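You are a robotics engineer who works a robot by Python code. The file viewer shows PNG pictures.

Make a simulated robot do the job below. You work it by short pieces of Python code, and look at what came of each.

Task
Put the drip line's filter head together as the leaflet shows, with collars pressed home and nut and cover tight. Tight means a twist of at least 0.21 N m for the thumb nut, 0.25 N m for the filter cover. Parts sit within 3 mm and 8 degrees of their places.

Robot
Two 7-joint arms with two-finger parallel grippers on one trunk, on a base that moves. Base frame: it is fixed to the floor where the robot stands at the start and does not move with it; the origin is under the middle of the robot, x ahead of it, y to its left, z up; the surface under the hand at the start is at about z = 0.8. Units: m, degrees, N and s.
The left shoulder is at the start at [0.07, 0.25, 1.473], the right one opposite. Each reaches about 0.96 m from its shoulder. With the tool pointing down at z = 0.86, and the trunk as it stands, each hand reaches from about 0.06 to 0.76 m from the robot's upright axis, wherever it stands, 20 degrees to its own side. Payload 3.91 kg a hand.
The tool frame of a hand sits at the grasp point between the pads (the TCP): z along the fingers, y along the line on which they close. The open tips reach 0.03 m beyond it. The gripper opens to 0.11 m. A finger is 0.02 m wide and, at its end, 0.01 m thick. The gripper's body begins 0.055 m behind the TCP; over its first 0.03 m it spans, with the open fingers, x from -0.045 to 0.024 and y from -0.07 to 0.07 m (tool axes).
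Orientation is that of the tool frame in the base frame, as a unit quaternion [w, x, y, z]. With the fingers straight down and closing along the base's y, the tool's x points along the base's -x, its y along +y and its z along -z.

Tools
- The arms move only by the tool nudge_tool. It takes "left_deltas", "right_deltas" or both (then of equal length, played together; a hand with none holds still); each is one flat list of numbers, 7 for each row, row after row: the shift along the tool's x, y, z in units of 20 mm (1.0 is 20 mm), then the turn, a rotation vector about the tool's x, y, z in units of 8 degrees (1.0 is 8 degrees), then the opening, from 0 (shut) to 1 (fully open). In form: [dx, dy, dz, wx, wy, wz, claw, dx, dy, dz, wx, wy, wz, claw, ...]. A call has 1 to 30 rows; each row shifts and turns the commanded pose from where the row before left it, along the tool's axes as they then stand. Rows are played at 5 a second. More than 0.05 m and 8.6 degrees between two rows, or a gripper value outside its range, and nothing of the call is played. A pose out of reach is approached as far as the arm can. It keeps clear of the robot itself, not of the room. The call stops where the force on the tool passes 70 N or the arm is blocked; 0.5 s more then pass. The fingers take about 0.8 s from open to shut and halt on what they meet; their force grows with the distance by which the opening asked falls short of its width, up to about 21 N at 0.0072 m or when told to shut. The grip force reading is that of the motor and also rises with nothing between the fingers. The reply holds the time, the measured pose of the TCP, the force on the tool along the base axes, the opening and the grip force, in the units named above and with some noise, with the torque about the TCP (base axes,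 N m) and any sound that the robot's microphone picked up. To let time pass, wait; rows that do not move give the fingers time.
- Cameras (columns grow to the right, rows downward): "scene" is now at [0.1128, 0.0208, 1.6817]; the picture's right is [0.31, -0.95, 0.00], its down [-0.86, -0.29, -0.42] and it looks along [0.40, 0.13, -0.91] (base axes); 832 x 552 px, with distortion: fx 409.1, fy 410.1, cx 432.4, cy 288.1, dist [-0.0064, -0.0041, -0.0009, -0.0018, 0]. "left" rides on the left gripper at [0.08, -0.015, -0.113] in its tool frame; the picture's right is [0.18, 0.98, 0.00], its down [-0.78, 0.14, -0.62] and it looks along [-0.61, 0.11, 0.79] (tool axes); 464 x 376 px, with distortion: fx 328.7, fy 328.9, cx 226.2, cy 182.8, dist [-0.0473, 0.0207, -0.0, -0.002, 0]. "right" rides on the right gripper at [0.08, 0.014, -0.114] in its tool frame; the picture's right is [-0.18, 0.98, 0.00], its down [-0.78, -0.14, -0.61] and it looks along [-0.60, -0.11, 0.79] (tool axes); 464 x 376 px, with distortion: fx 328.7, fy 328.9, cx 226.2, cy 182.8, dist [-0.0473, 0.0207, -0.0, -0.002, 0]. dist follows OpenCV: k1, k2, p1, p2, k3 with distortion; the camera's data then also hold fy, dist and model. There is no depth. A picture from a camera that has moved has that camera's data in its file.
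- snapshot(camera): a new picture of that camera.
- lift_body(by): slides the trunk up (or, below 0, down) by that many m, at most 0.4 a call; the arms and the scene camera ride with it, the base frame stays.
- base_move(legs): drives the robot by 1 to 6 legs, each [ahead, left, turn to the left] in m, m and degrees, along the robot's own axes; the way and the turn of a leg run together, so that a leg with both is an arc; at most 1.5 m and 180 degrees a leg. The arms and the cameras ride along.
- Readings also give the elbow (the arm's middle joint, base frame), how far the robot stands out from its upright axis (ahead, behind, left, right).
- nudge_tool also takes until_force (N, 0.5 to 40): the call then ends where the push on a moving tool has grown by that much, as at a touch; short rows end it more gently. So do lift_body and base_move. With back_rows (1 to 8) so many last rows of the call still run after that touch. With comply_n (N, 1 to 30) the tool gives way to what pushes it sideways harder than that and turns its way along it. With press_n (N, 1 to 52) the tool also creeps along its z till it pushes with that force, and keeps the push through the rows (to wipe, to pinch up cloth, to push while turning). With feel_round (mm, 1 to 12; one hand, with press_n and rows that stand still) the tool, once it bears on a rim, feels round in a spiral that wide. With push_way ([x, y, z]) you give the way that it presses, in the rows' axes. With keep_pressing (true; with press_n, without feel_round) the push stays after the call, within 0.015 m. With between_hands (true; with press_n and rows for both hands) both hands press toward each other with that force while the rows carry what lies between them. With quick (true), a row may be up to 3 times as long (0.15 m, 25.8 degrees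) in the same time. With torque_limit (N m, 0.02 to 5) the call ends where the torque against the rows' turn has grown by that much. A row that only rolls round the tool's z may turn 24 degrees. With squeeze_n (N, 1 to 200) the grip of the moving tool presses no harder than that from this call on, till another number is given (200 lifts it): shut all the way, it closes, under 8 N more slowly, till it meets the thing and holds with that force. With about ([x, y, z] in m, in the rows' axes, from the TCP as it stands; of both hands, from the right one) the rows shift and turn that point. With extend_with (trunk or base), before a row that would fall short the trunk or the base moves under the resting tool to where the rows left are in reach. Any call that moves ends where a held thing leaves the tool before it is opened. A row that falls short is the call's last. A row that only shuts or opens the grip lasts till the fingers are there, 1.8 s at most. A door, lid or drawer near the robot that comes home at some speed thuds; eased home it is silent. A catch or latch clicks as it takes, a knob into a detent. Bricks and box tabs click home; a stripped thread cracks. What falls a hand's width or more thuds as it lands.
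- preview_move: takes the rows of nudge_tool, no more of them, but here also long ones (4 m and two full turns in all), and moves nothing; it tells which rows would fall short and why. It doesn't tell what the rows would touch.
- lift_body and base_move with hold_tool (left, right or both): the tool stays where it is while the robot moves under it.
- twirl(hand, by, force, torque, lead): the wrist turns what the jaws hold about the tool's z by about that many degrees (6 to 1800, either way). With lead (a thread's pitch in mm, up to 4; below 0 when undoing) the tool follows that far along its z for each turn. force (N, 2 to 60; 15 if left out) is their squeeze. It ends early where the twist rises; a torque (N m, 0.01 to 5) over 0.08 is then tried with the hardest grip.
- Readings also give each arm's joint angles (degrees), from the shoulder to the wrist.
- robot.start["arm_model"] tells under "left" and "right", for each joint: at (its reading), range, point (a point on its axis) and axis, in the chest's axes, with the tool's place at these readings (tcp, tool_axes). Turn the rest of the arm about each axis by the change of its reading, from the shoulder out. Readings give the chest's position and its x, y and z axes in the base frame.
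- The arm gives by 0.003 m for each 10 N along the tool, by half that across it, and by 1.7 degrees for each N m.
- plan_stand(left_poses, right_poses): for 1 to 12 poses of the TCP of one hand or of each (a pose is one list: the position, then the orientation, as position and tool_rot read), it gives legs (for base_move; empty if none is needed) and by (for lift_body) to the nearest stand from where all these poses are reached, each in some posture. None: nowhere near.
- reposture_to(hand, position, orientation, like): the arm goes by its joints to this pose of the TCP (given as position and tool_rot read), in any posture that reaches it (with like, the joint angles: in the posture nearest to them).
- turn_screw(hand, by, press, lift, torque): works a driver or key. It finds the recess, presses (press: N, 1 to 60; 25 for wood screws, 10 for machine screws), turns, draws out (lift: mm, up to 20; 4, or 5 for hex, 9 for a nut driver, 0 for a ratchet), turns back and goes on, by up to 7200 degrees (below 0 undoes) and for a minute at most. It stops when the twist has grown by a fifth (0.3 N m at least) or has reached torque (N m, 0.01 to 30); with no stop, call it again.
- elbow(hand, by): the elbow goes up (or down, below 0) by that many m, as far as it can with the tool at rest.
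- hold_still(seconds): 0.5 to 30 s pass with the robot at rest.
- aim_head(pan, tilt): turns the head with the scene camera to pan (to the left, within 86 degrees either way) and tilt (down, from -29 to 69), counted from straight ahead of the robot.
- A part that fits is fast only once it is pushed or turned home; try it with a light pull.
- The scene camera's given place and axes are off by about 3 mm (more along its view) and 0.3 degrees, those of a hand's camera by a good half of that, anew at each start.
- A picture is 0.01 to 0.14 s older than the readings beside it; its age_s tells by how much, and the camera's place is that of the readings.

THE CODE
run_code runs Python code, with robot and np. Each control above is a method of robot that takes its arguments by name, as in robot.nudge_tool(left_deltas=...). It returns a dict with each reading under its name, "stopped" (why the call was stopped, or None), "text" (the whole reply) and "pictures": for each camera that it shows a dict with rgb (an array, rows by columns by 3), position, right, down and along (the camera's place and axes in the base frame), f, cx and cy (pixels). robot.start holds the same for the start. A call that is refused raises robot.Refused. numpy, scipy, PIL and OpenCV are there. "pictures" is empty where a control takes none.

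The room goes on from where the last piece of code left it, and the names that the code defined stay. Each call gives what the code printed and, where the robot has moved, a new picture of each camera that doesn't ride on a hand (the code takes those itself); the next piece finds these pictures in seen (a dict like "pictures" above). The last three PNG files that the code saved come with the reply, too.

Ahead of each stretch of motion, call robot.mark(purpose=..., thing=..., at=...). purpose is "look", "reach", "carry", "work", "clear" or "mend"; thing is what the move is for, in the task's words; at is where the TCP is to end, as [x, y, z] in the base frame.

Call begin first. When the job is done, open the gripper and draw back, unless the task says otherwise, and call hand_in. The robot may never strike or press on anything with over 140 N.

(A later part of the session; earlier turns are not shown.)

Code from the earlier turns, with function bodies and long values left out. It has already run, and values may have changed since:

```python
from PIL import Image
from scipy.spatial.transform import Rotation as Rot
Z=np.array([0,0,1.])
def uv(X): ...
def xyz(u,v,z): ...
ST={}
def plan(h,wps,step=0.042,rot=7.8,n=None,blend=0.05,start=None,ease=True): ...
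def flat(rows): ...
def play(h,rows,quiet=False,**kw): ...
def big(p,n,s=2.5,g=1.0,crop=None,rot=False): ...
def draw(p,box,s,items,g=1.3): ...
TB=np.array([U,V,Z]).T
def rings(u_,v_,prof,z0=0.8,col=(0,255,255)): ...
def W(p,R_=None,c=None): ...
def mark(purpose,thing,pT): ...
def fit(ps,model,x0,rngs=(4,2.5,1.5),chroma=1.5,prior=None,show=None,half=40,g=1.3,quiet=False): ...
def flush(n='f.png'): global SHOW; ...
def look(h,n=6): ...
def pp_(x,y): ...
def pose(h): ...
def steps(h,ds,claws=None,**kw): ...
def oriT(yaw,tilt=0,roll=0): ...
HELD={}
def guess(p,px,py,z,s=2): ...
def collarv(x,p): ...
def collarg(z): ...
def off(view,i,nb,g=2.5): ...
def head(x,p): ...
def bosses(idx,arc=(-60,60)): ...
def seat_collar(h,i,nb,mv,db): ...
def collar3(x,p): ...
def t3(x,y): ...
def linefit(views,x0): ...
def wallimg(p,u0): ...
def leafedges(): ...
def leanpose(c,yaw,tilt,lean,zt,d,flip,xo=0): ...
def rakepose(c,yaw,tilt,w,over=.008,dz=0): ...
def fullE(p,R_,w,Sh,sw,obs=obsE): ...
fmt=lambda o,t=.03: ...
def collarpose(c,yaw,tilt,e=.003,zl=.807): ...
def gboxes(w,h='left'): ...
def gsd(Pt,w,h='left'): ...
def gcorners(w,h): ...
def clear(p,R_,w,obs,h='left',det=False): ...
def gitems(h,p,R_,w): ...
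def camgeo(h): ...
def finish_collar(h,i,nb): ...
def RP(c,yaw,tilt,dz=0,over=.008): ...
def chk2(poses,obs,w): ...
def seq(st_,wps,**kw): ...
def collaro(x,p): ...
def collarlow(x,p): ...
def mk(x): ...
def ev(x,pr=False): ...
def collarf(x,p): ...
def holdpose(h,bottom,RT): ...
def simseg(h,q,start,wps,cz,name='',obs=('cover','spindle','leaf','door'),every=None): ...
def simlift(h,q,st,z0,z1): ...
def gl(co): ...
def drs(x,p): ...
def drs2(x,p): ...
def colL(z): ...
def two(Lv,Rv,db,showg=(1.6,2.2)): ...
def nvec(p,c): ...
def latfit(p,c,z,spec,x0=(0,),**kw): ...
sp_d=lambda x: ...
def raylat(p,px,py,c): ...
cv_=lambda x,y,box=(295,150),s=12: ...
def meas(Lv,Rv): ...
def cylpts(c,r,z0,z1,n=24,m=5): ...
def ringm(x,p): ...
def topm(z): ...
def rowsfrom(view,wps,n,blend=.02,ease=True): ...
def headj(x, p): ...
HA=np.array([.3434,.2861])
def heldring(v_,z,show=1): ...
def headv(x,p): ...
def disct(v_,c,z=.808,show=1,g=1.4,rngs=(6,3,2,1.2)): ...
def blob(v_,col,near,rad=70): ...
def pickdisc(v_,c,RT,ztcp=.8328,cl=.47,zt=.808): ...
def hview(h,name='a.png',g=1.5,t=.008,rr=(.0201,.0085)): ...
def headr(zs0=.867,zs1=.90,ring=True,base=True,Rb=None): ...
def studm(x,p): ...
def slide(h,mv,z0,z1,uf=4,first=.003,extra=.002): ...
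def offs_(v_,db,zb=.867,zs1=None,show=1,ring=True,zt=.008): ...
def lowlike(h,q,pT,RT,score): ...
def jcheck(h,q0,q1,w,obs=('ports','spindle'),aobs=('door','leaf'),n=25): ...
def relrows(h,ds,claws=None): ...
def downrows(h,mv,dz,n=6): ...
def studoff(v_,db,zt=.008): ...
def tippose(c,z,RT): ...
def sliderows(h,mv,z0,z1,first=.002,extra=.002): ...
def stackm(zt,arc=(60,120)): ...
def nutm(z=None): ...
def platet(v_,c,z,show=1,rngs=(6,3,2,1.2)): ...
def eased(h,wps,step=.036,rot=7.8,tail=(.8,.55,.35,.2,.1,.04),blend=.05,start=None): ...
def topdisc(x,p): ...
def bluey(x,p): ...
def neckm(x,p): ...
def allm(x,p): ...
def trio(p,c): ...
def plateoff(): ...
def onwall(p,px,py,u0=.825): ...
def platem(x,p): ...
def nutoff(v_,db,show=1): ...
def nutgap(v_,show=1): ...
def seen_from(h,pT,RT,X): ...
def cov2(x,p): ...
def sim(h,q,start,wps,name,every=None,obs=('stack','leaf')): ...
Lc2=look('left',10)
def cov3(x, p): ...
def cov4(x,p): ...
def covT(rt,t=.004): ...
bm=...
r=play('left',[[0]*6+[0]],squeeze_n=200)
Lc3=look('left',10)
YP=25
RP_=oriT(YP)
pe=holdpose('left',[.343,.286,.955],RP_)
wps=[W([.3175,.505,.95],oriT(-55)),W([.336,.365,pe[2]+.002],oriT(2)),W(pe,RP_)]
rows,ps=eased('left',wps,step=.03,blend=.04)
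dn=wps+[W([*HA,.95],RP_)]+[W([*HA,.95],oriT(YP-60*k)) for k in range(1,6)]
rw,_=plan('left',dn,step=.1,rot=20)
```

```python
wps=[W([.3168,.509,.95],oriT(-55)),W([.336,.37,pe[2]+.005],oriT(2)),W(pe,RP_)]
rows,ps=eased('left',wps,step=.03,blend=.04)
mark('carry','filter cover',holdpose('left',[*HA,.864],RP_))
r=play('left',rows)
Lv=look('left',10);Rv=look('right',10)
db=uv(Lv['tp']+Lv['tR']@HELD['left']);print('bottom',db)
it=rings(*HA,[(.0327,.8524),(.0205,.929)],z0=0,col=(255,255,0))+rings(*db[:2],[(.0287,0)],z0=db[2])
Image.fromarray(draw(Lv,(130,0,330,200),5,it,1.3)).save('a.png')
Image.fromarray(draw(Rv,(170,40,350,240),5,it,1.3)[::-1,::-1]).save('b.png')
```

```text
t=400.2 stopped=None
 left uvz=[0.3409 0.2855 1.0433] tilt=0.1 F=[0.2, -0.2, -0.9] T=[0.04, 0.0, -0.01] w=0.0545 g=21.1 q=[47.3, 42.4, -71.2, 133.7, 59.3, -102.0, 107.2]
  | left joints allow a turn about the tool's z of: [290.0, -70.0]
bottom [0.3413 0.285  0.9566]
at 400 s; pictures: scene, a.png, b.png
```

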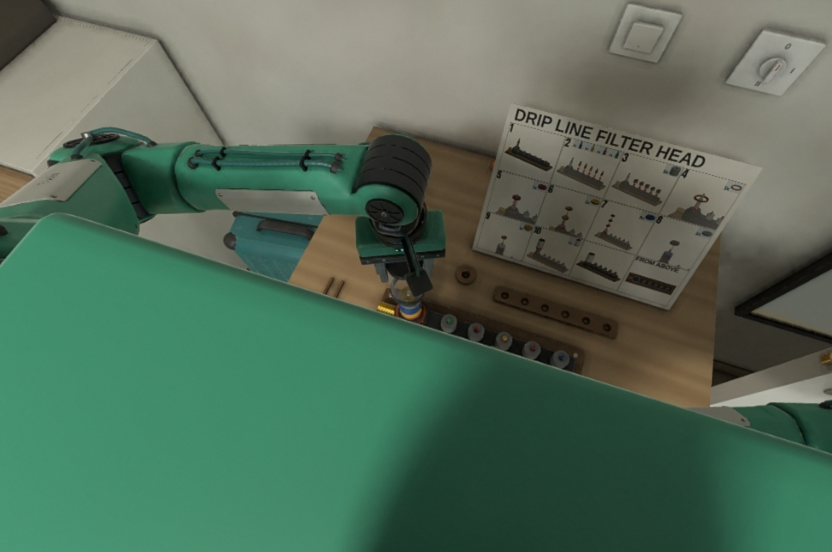

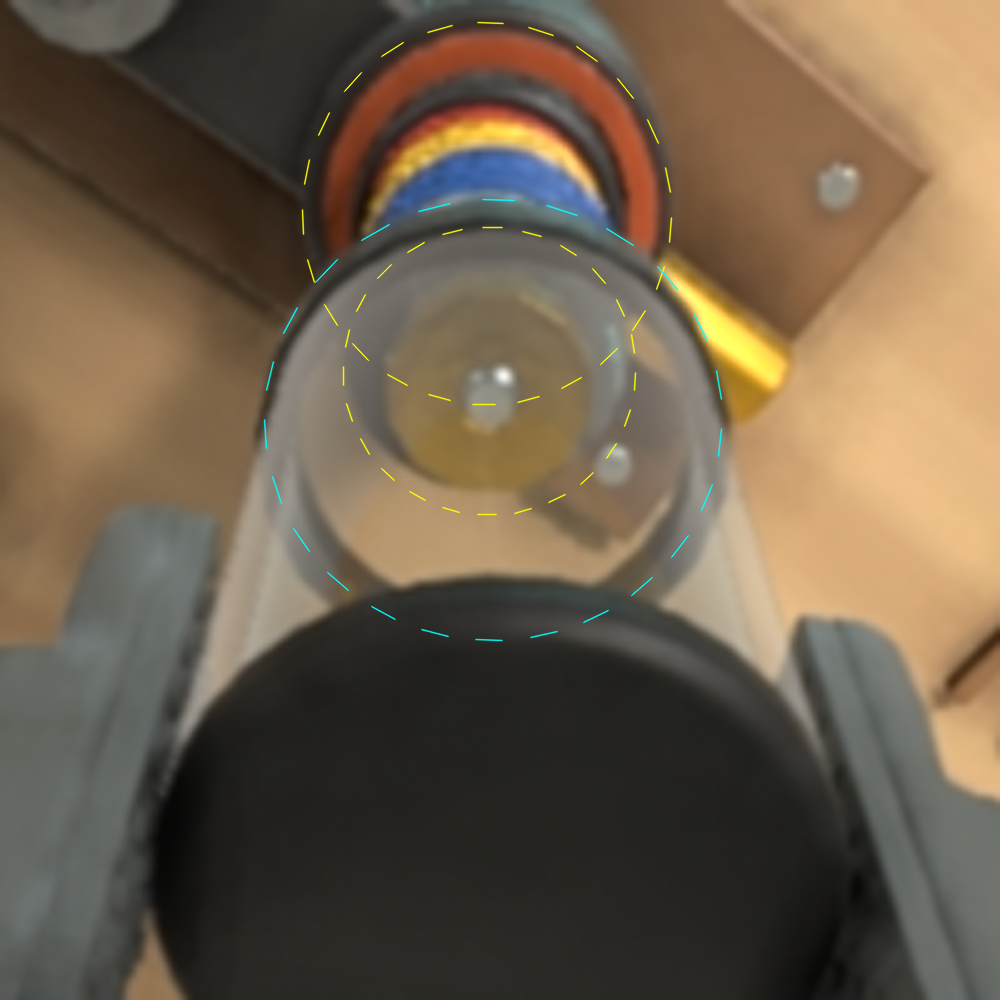

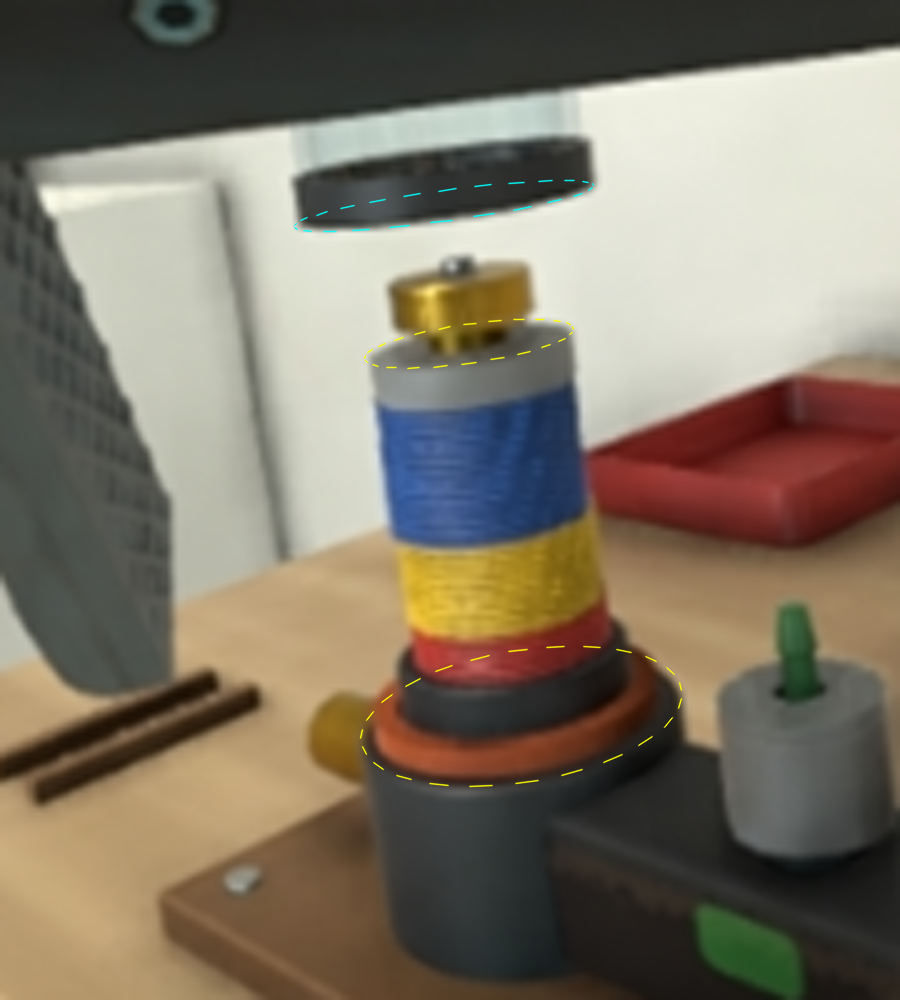

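```python
def oringm(x,p): return xyz(x[0],x[1],0),Z,[('c',.0327,.8524,(-85,85)),('c',.0293,.8545,(-85,85)),('c',.0205,.867,(-55,55))]
def covoff(Lv,Rv,show=True):
    db=uv(Lv['tp']+Lv['tR']@HELD['left'])
    xb=fit(Lv,lambda x,p:(p['tp']+p['tR']@np.array([x[0],x[1],HELD['left'][2]]),-p['tR'][:,2],[('c',.029,0,(-80,80))]),HELD['left'][:2],show=show)
    db=uv(Lv['tp']+Lv['tR']@np.r_[xb,HELD['left'][2]])
    xh=fit(Lv,oringm if db[2]>.885 else (lambda x,p:(xyz(x[0],x[1],0),Z,[('c',.0327,.8524,(-70,70))])),np.array(HA)-[.001,0],show=show)
    print('left: cover',db,'head',xh,'move mm',np.round((xh-db[:2])*1000,2))
    n,xr=latfit(Rv,HA,0,lambda x:[('s',.029,db[2]+.001+x[1],.029,db[2]+.007+x[1]),('c',.029,db[2]+x[1],(-80,80))],x0=(0,0),show=show)
    n,xs=latfit(Rv,HA,0,lambda x:[('s',.0327,.825,.0327,.85,(1,)),('s',.0327,.825,.0327,.85,(-1,)),('s',.0235,.858,.0235,.866),('c',.0293,.8535+x[1],(-80,80))],x0=(0,0),show=show)
    print('right: n',n,'move along n mm %.2f'%((xs[0]-xr[0])*1000),'left gives %.2f'%(n@(xh-db[:2])*1000),'dz',xr[1]-xs[1])
    return db,xh,n,xs[0]-xr[0]
db,xh,n_,mr=covoff(Lv,Rv);flush('a.png')
n,xs=latfit(Rv,HA,0,lambda x:[('s',.0205,.895,.0205,.927)],x0=(0,))
```

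```text
fit [-0.0011 -0.0003] med res 0.04
fit [0.3411 0.2853] med res 0.00
left: cover [0.3418 0.285  0.9566] head [0.3411 0.2853] move mm [-0.68  0.28]
fit [-0.0002 -0.    ] med res 0.03
fit [ 0.0003 -0.0009] med res 0.02
right: n [-0.7714  0.6364] move along n mm 0.50 left gives 0.70 dz 0.0008663144386250452
fit [-0.0004] med res 0.07
at 400 s; pictures: a.png
```

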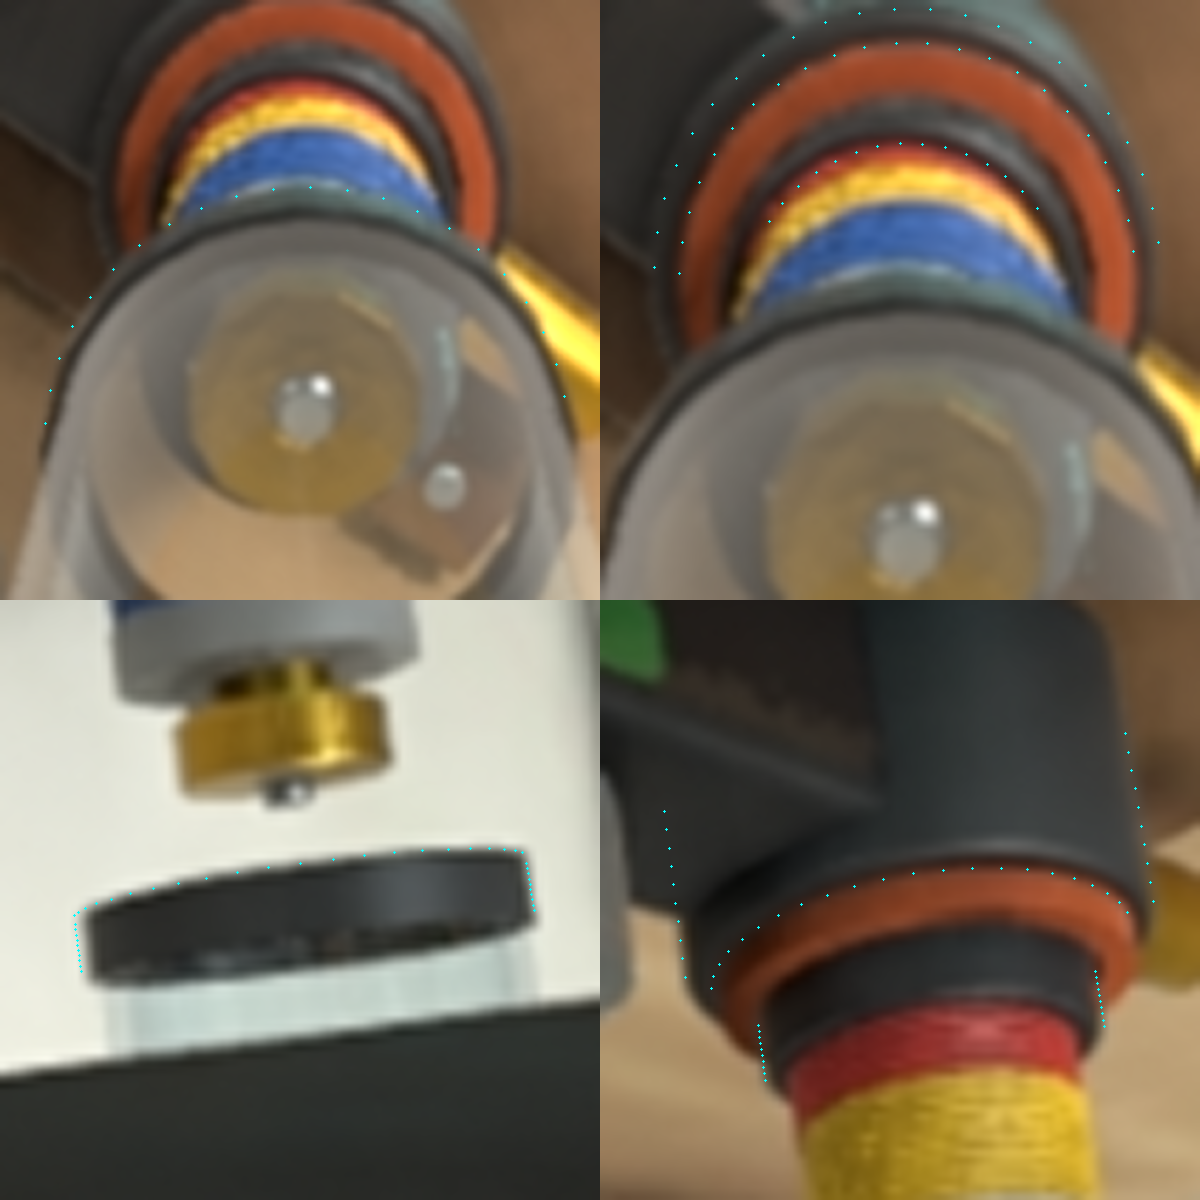

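```python
rows=downrows('left',(-.001,-.0001),.9566-.872,n=9)
r=play('left',rows,until_force=3)
Lv=look('left',10);Rv=look('right',10)
db=uv(Lv['tp']+Lv['tR']@HELD['left']);print('bottom',db)
it=rings(*HA,[(.0327,.8524),(.0235,.867)],z0=0,col=(255,255,0))+rings(*db[:2],[(.0282,0)],z0=db[2])
Image.fromarray(draw(Lv,(140,0,320,160),6,it,1.5)).save('a.png')
Image.fromarray(draw(Rv,(190,60,330,220),6,[],1.4)[::-1,::-1]).save('b.png')
```

```text
t=404.0 stopped=None
 left uvz=[0.3414 0.2858 0.9574] tilt=0.2 F=[-0.2, 0.3, -1.5] T=[-0.02, 0.02, 0.01] w=0.0545 g=20.9 q=[40.2, 42.4, -76.2, 126.4, 48.5, -93.4, 102.7]
  | left joints allow a turn about the tool's z of: [310.0, -100.0]
bottom [0.3433 0.2858 0.8705]
at 404 s; pictures: scene, a.png, b.png
```

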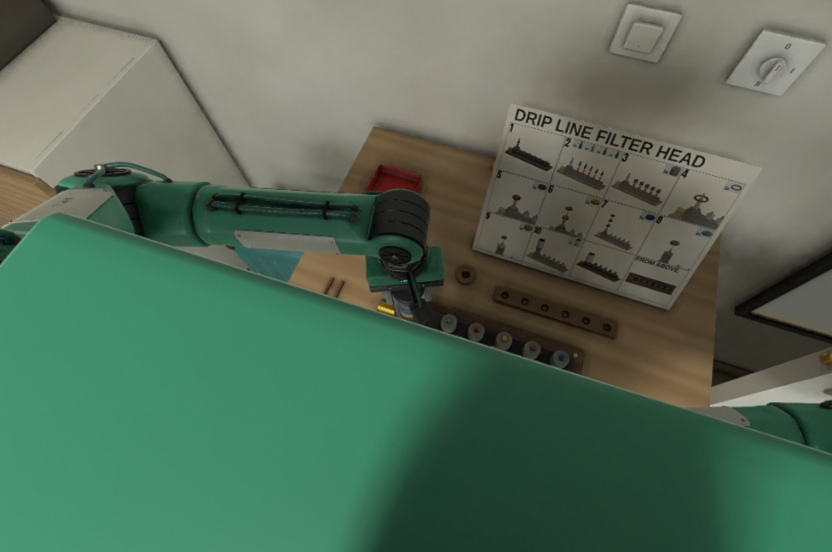

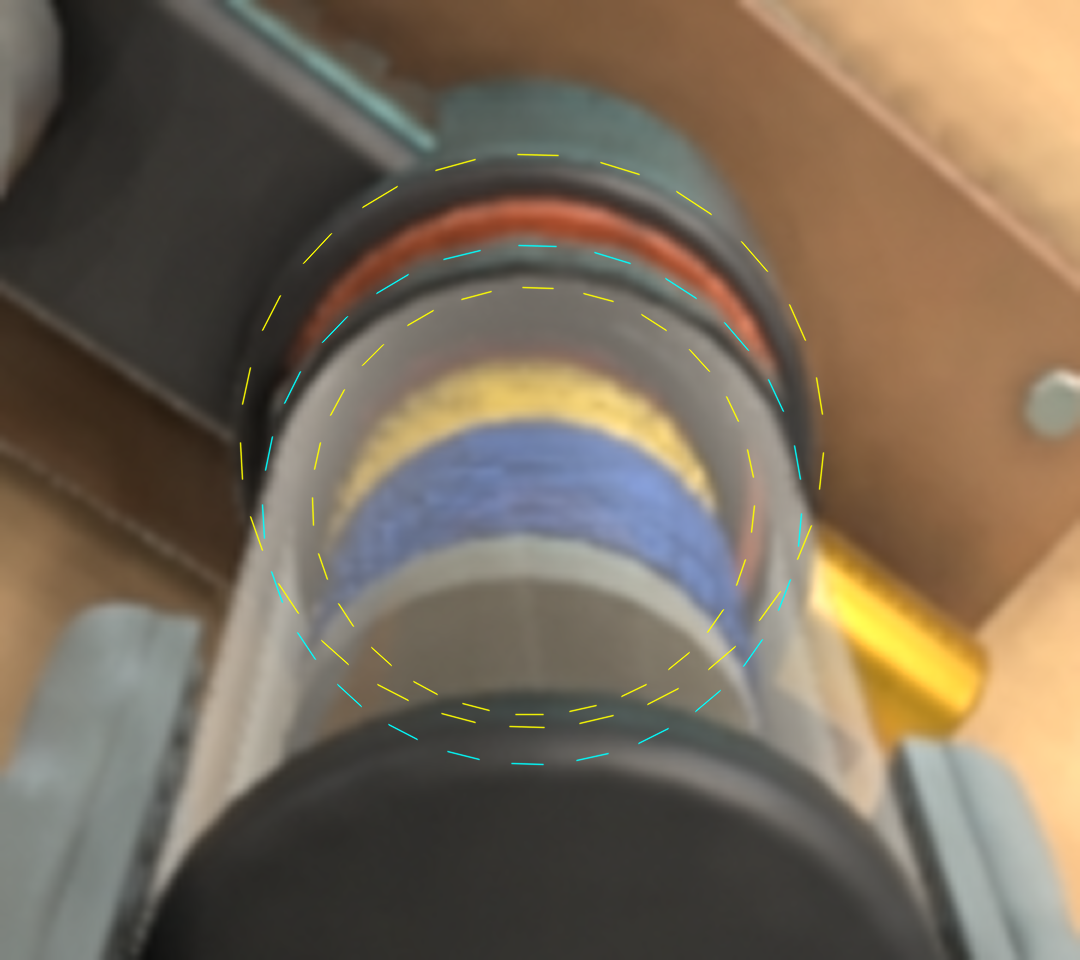

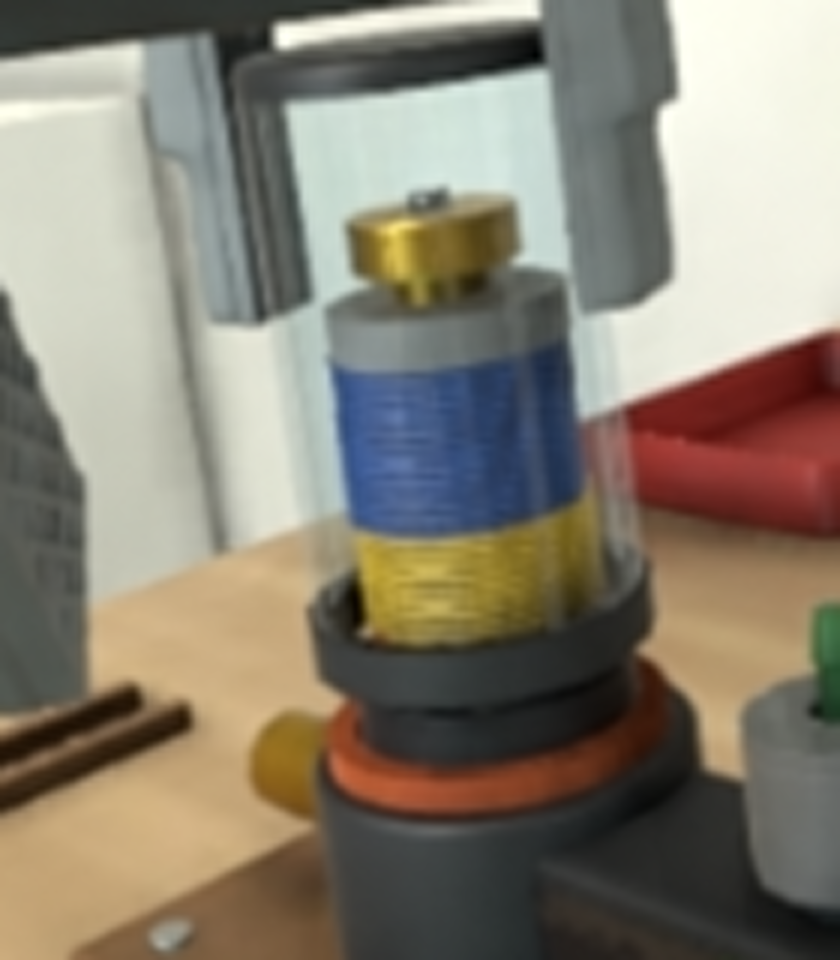

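```python
zb=db[2]
n,xr=latfit(Rv,HA,0,lambda x:[('s',x[2],zb+.001+x[1],x[2],zb+.007+x[1]),('c',x[2],zb+x[1],[(-85,-50),(55,85)]),('c',x[2],zb+x[1]+.009,[(-50,50)])],x0=(0,0,.0285),show=True)
n,xn=latfit(Rv,HA,0,lambda x:[('s',x[1],.858,x[1],.865)],x0=(0,.0235),show=True)
n,xo=latfit(Rv,HA,0,lambda x:[('c',x[2],.8535+x[1],(-95,95))],x0=(0,0,.0293),show=True)
n,xs=latfit(Rv,HA,0,lambda x:[('s',x[1],.895,x[1],.915)],x0=(0,.0205))
print('ring',xr,'neck',xn,'oring',xo,'stack',xs)
for rr in(.028,.0285,.029):
    xb=fit(Lv,lambda x,p:(xyz(x[0],x[1],zb),Z,[('c',rr,0,(-65,65))]),db[:2],show=rr==.0285)
xh=fit(Lv,lambda x,p:(xyz(x[0],x[1],0),Z,[('c',.0327,.8524,(-70,70))]),HA,show=True)
xo_=fit(Lv,lambda x,p:(xyz(x[0],x[1],0),Z,[('c',.0293,.8545,(-55,55))]),HA)
xs_=fit(Lv,lambda x,p:(xyz(x[0],x[1],0),Z,[('c',.0205,.9,(-50,50)),('c',.0205,.929,(-50,50)),('c',.0205,.9215,(-50,50))][1:]),HA,show=True)
flush('a.png')
```

```text
fit [ 0.001  -0.0003  0.0285] med res 0.08
fit [0.0008 0.0254] med res 0.00
fit [-0.0004 -0.0005  0.0304] med res 0.07
fit [0.0006 0.0196] med res 0.05
ring [ 0.001  -0.0003  0.0285] neck [0.0008 0.0254] oring [-0.0004 -0.0005  0.0304] stack [0.0006 0.0196]
fit [0.3421 0.2871] med res 0.00
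fit [0.3428 0.2857] med res 0.05
fit [0.3434 0.2859] med res 0.04
fit [0.344  0.2853] med res 0.21
fit [0.344  0.2862] med res 0.05
fit [0.3448 0.2854] med res 0.07
at 404 s; pictures: a.png
```

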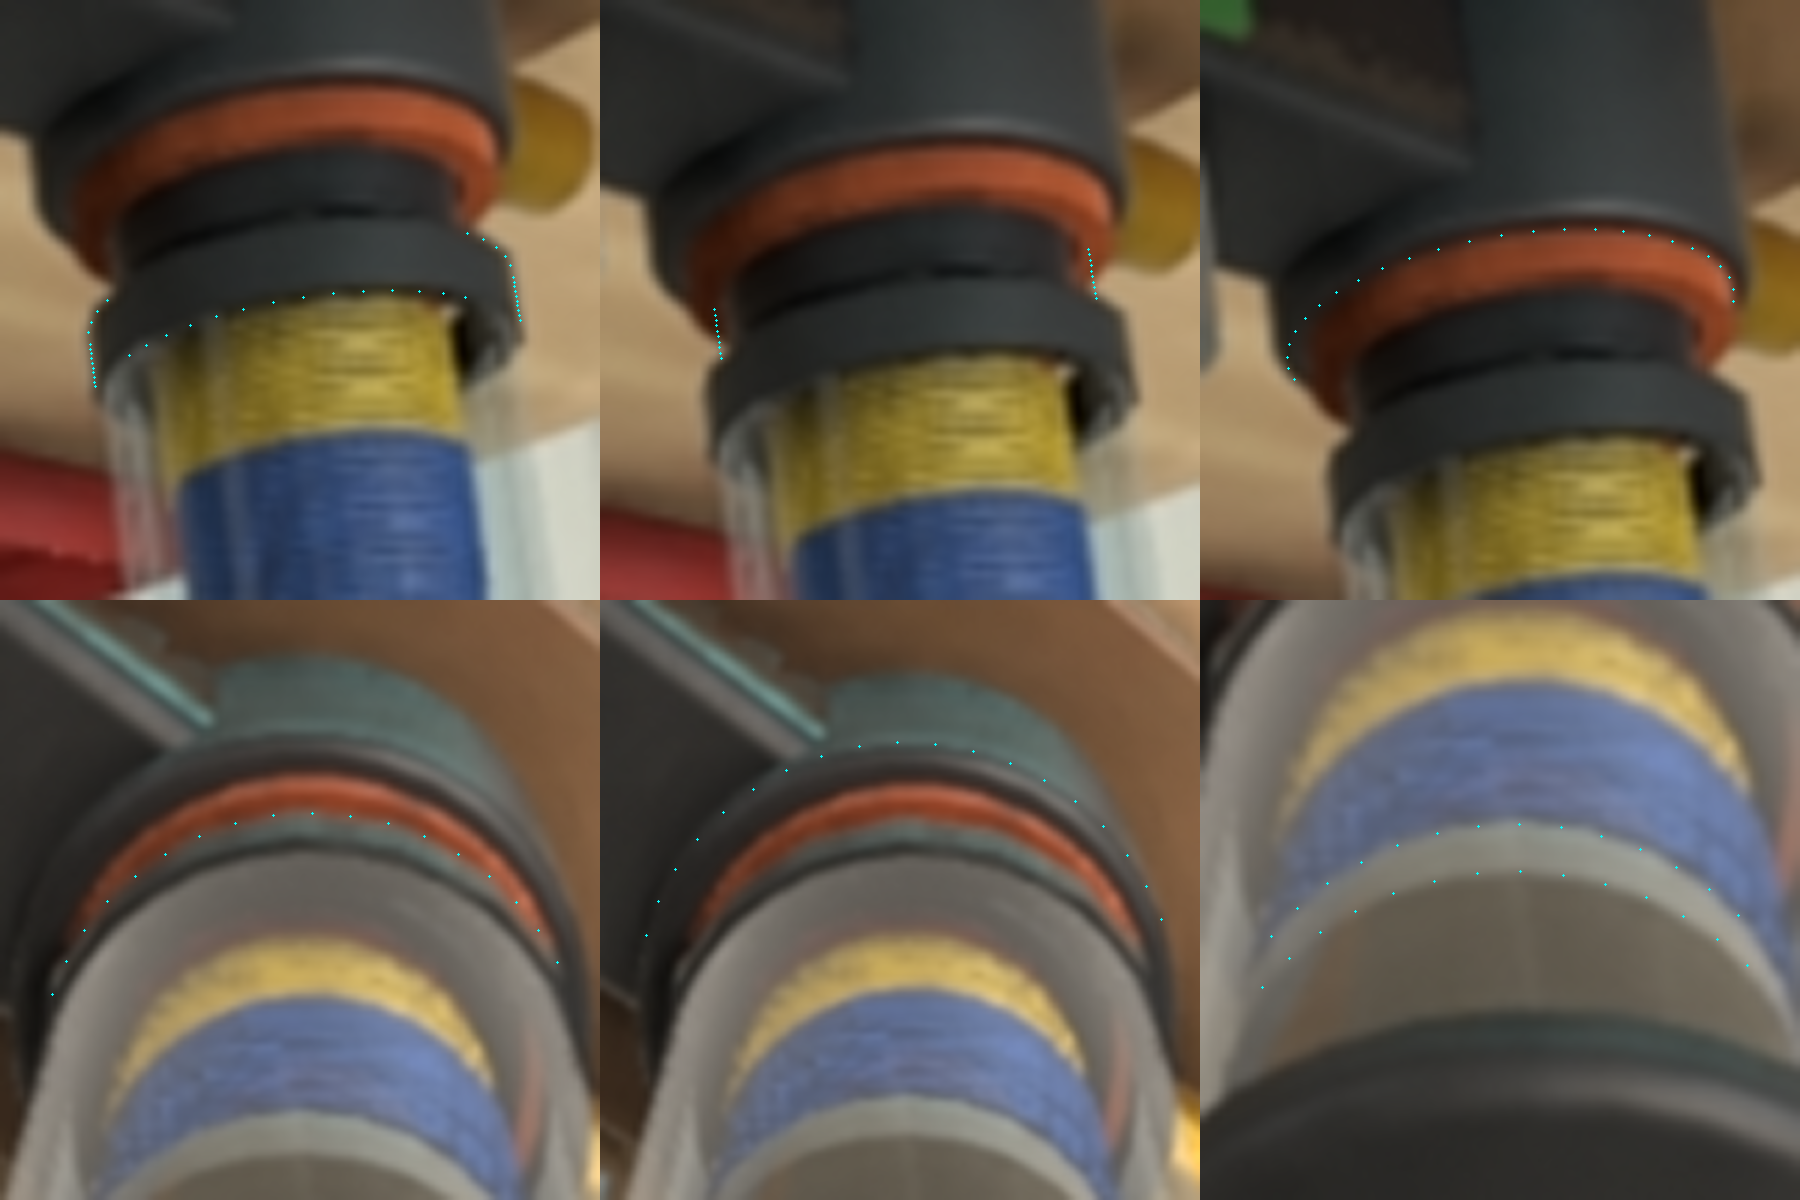

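```python
r=steps('left',[[.0008,.0002,-.0012]]+[[0,0,-.002]]*7,until_force=4)
Lv=look('left',10);Rv=look('right',10)
db=uv(Lv['tp']+Lv['tR']@HELD['left']);print('bottom',db)
Image.fromarray(draw(Lv,(140,0,320,160),6,[],1.5)).save('a.png')
Image.fromarray(draw(Rv,(190,60,330,220),6,[],1.4)[::-1,::-1]).save('b.png')
```

```text
t=405.4 stopped=stopped in row 4 (left hand): the force on the tool changed by as much as was asked; the commanded pose now lies on the row's line, as far along as the tool got
 left uvz=[0.3418 0.2862 0.953 ] tilt=0.2 F=[-0.2, 0.3, -1.0] T=[-0.04, 0.05, -0.02] w=0.0545 g=21.1 q=[39.9, 42.4, -76.1, 125.9, 48.4, -93.0, 102.6]
  | left joints allow a turn about the tool's z of: [310.0, -100.0]
  | stopped in row 4 (left hand): the force on the tool changed by as much as was asked; the commanded pose now lies on the row's line, as far along as the tool got
bottom [0.3424 0.2868 0.8657]
at 405 s; pictures: scene, a.png, b.png
```

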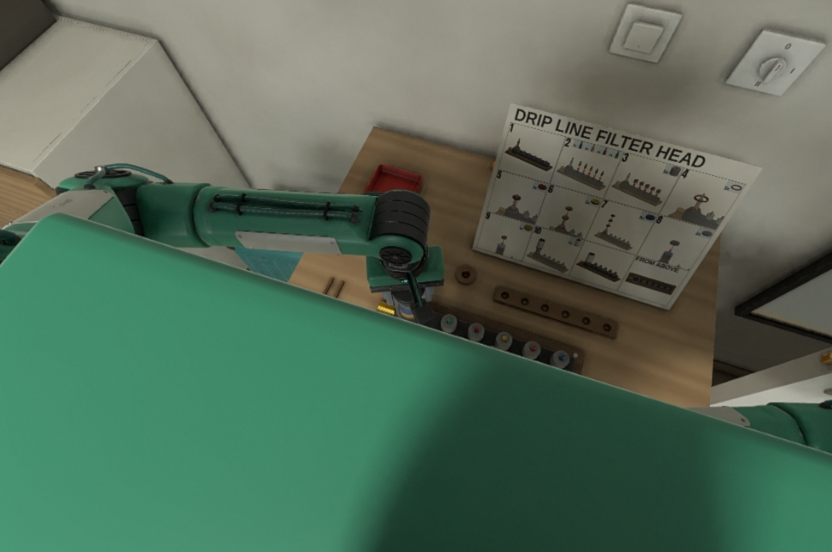

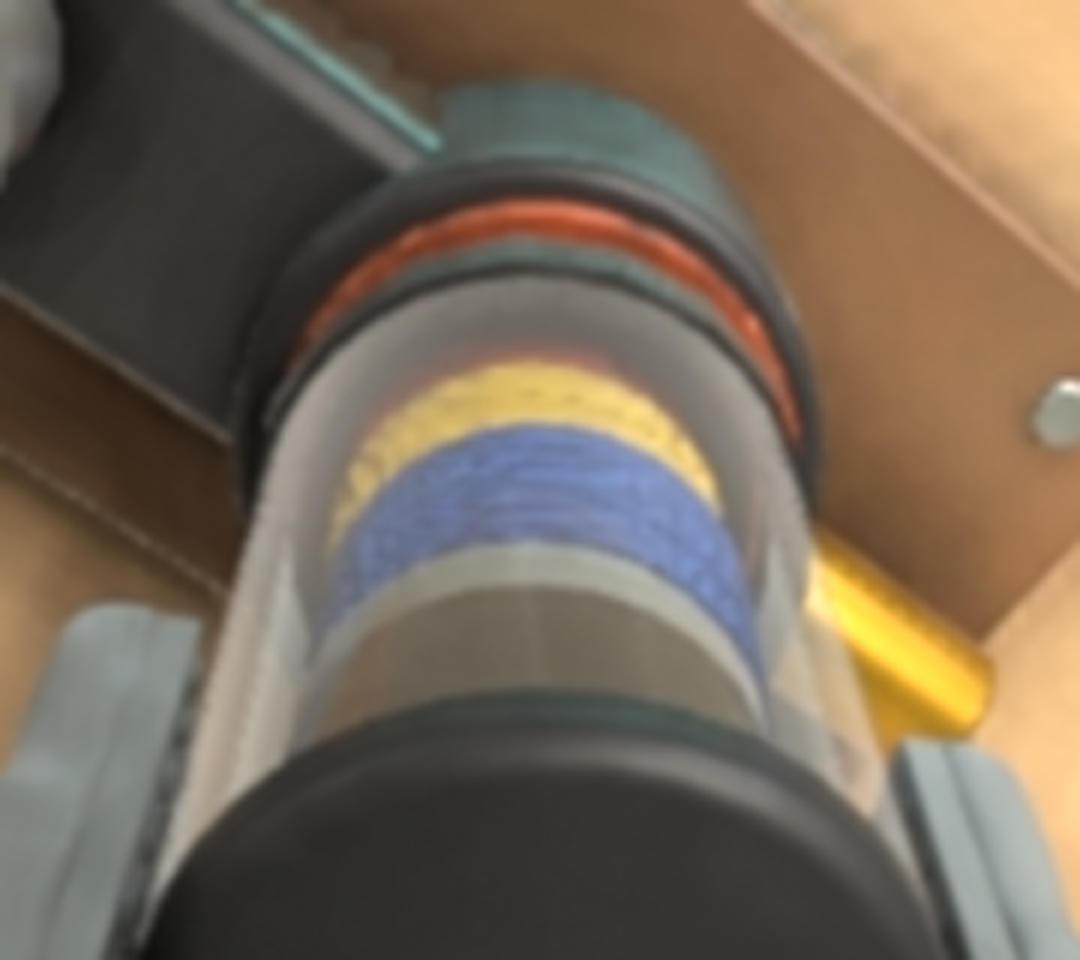

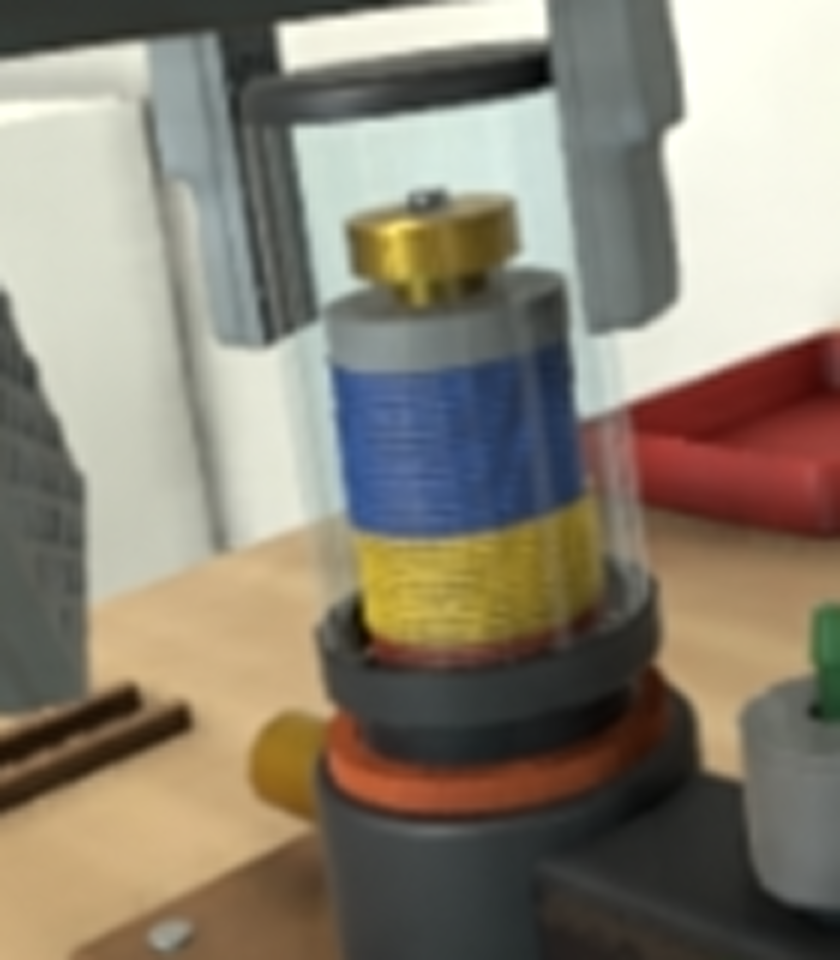

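```python
def offs(Lv,Rv,show=True):
    db=uv(Lv['tp']+Lv['tR']@HELD['left']);zb=db[2]
    n,xr=latfit(Rv,HA,0,lambda x:[('s',x[2],zb+.001+x[1],x[2],zb+.007+x[1]),('c',x[2],zb+x[1]+.009,[(-60,60)])],x0=(.0005,0,.028),show=show,rngs=(2,1.5,1))
    n,xs=latfit(Rv,HA,0,lambda x:[('s',x[1],.893,x[1],.917)],x0=(0,.02),show=show)
    print('ring',xr,'stack',xs)
    xb=fit(Lv,lambda x,p:(xyz(x[0],x[1],zb),Z,[('c',.0285,0,(-60,60))]),db[:2],show=show,rngs=(2,1.5,1))
    xh=fit(Lv,lambda x,p:(xyz(x[0],x[1],0),Z,[('c',.0327,.8524,(-85,85))]),HA,show=show)
    xo_=fit(Lv,lambda x,p:(xyz(x[0],x[1],0),Z,[('c',.0293,.8545,(-55,55))]),HA,show=show)
    xs_=fit(Lv,lambda x,p:(xyz(x[0],x[1],0),Z,[('c',.02,.929,(-60,60)),('c',.02,.9215,(-60,60))]),HA,show=show)
    for k,x in (('head',xh),('oring',xo_),('plate',xs_)): print(k,np.round((x-xb)*1000,2))
offs(Lv,Rv);flush('a.png')
```

```text
fit [0.0001 0.0011 0.0285] med res 0.02
fit [0.0004 0.0197] med res 0.11
ring [0.0001 0.0011 0.0285] stack [0.0004 0.0197]
fit [0.3422 0.2865] med res 0.00
fit [0.3447 0.2838] med res 0.00
fit [0.3421 0.2869] med res 0.11
fit [0.3424 0.2856] med res 0.04
head [ 2.49 -2.76]
oring [-0.12  0.32]
plate [ 0.15 -0.97]
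at 405 s; pictures: a.png
```

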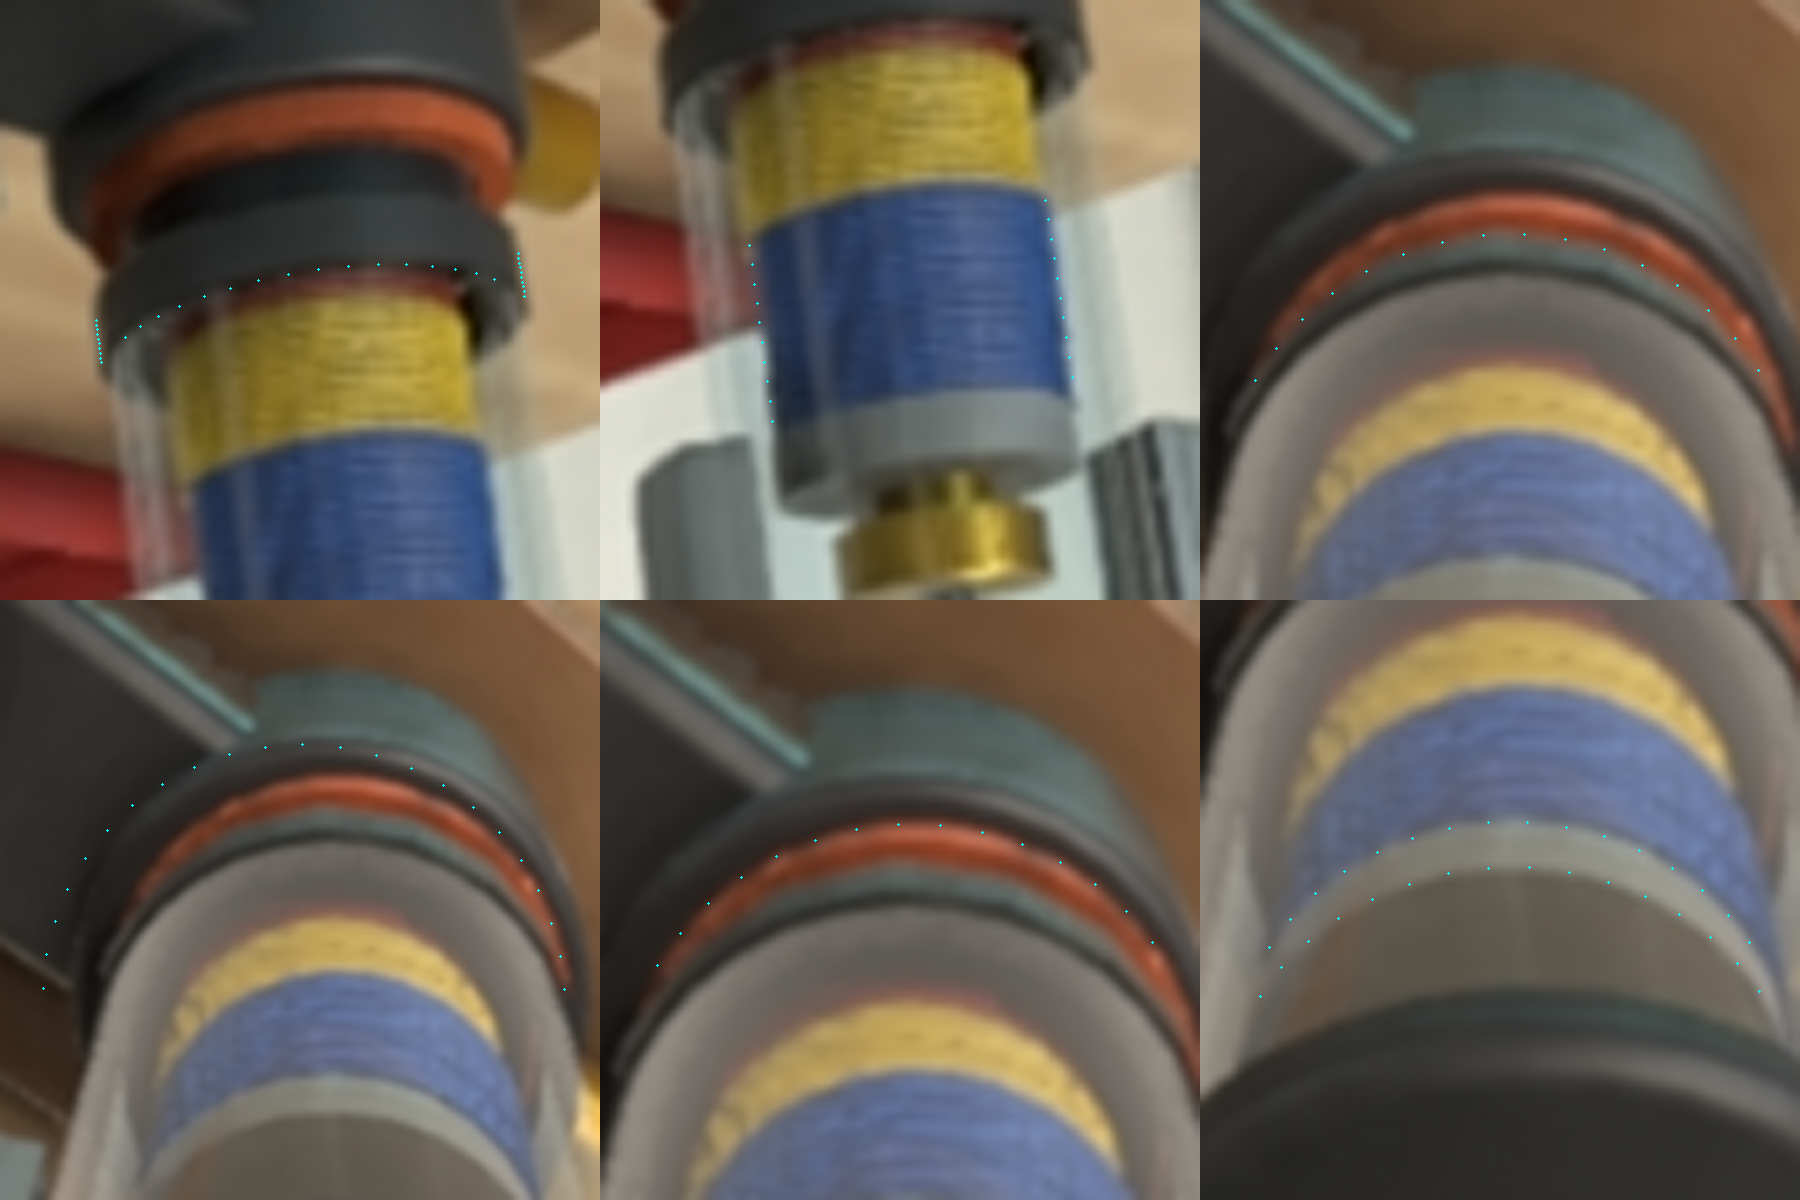

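```python
mark('work','filter cover',holdpose('left',[*HA,.856],RP_))
r=play('left',[[0]*6+[0]]*4,press_n=6)
Lv=look('left',10);Rv=look('right',10)
db=uv(Lv['tp']+Lv['tR']@HELD['left']);print('bottom',db)
print('T uvz',uv(np.array(r['left_ft_torque'])),'F',uv(np.array(r['left_wrist_force'])))
Image.fromarray(draw(Lv,(140,0,320,160),6,[],1.5)).save('a.png')
Image.fromarray(draw(Rv,(190,60,330,220),6,[],1.4)[::-1,::-1]).save('b.png')
```

```text
t=406.4 stopped=None
 left uvz=[0.3418 0.2862 0.953 ] tilt=0.2 F=[-1.7, 0.8, 4.8] T=[-0.07, 0.22, 0.03] w=0.0545 g=21.0 q=[39.9, 42.4, -76.1, 125.7, 48.4, -92.9, 102.5]
  | left_mean force: [-1.93, 0.38, 4.71]
  | right_mean force: [-0.1, 0.27, -0.38]
  | left joints allow a turn about the tool's z of: [310.0, -100.0]
bottom [0.3425 0.2868 0.8656]
T uvz [-0.0407  0.2273  0.03  ] F [-1.581   1.0151  4.8   ]
at 406 s; pictures: scene, a.png, b.png
```

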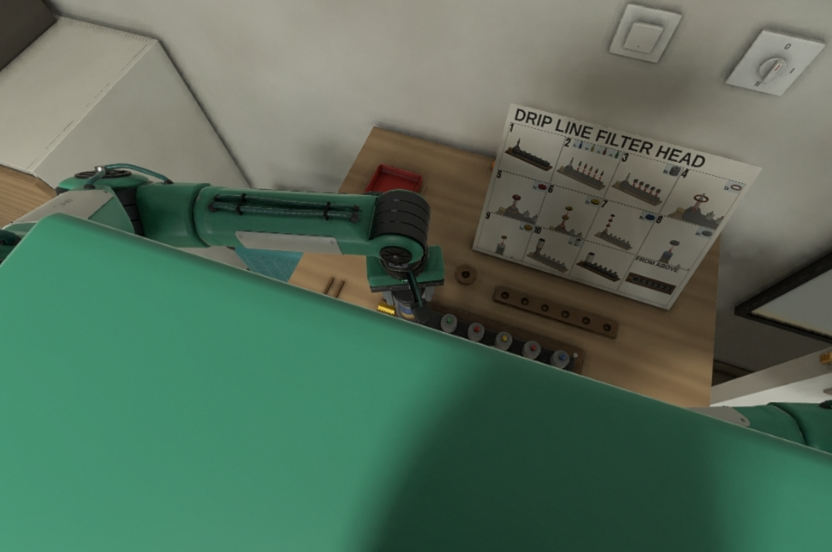

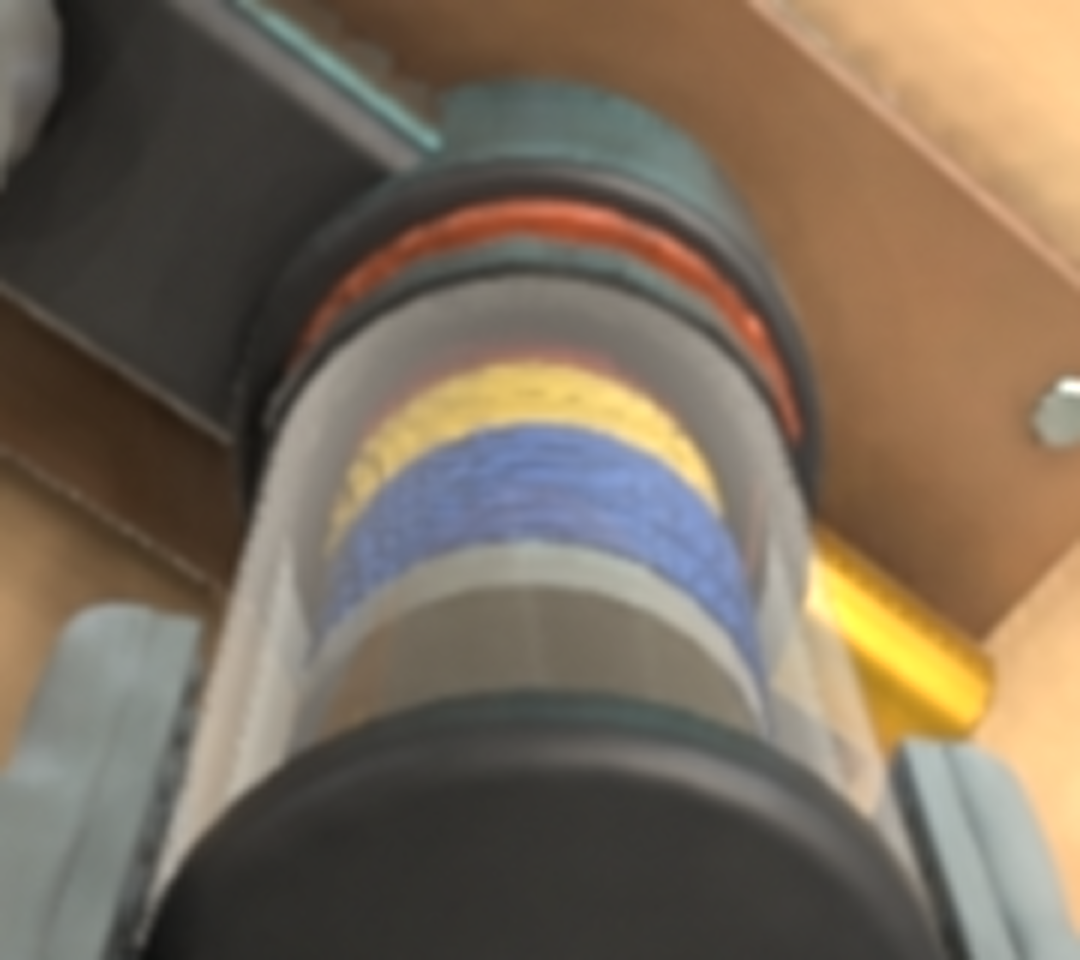

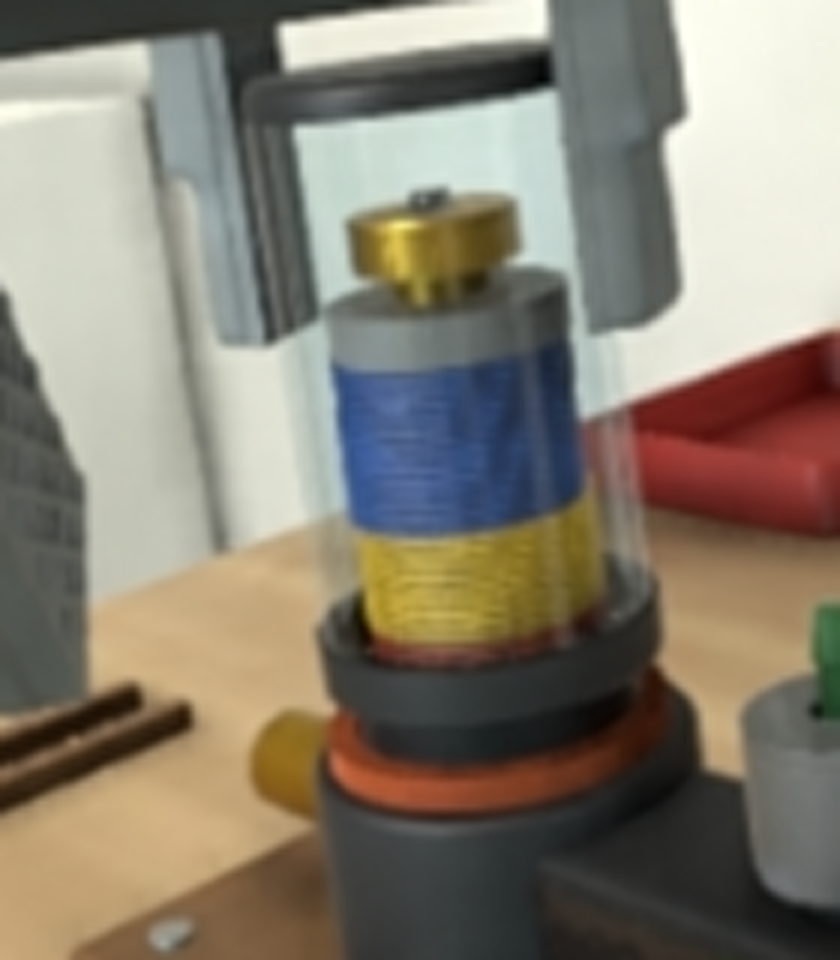

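```python
p_,R_=pose('left');d=R_.T@(TB@np.array([-.0008,-.0006,0]))/.02
Rz=lambda a:Rot.from_euler('z',a,degrees=True).as_matrix()
rows=[list(d/2)+[0,0,.6,0],list(Rz(4.8).T@d/2)+[0,0,1,0]]+[[0,0,0,0,0,1,0]]*3+[[0,0,0,0,0,.4,0]]
r=play('left',rows,press_n=4,about=[-.0008,0,0],torque_limit=.3)
def status(r):
    global Lv,Rv,db
    Lv=look('left',8);Rv=look('right',8)
    db=uv(Lv['tp']+Lv['tR']@HELD['left']);RT_=TB.T@Lv['tR'];print('bottom',db,'yaw %.1f'%np.degrees(np.arctan2(-RT_[1,0],-RT_[0,0])))
    print('T uvz',uv(np.array(r['left_ft_torque'])),'F',uv(np.array(r['left_wrist_force'])))
    Image.fromarray(draw(Lv,(140,0,320,160),6,[],1.5)).save('a.png')
    Image.fromarray(draw(Rv,(190,60,330,220),6,[],1.4)[::-1,::-1]).save('b.png')
status(r)
```

```text
t=408.0 stopped=None
 left uvz=[0.3421 0.286  0.9528] tilt=0.1 F=[-1.3, 0.2, 4.8] T=[0.03, 0.0, 0.03] w=0.0545 g=20.7 q=[45.9, 43.2, -83.0, 125.8, 50.3, -89.3, 65.7]
  | left joints allow a turn about the tool's z of: [270.0, -140.0]
bottom [0.3432 0.286  0.8655] yaw -15.3
T uvz [ 0.0297 -0.0039  0.03  ] F [-1.2628  0.368   4.8   ]
at 408 s; pictures: scene, a.png, b.png
```

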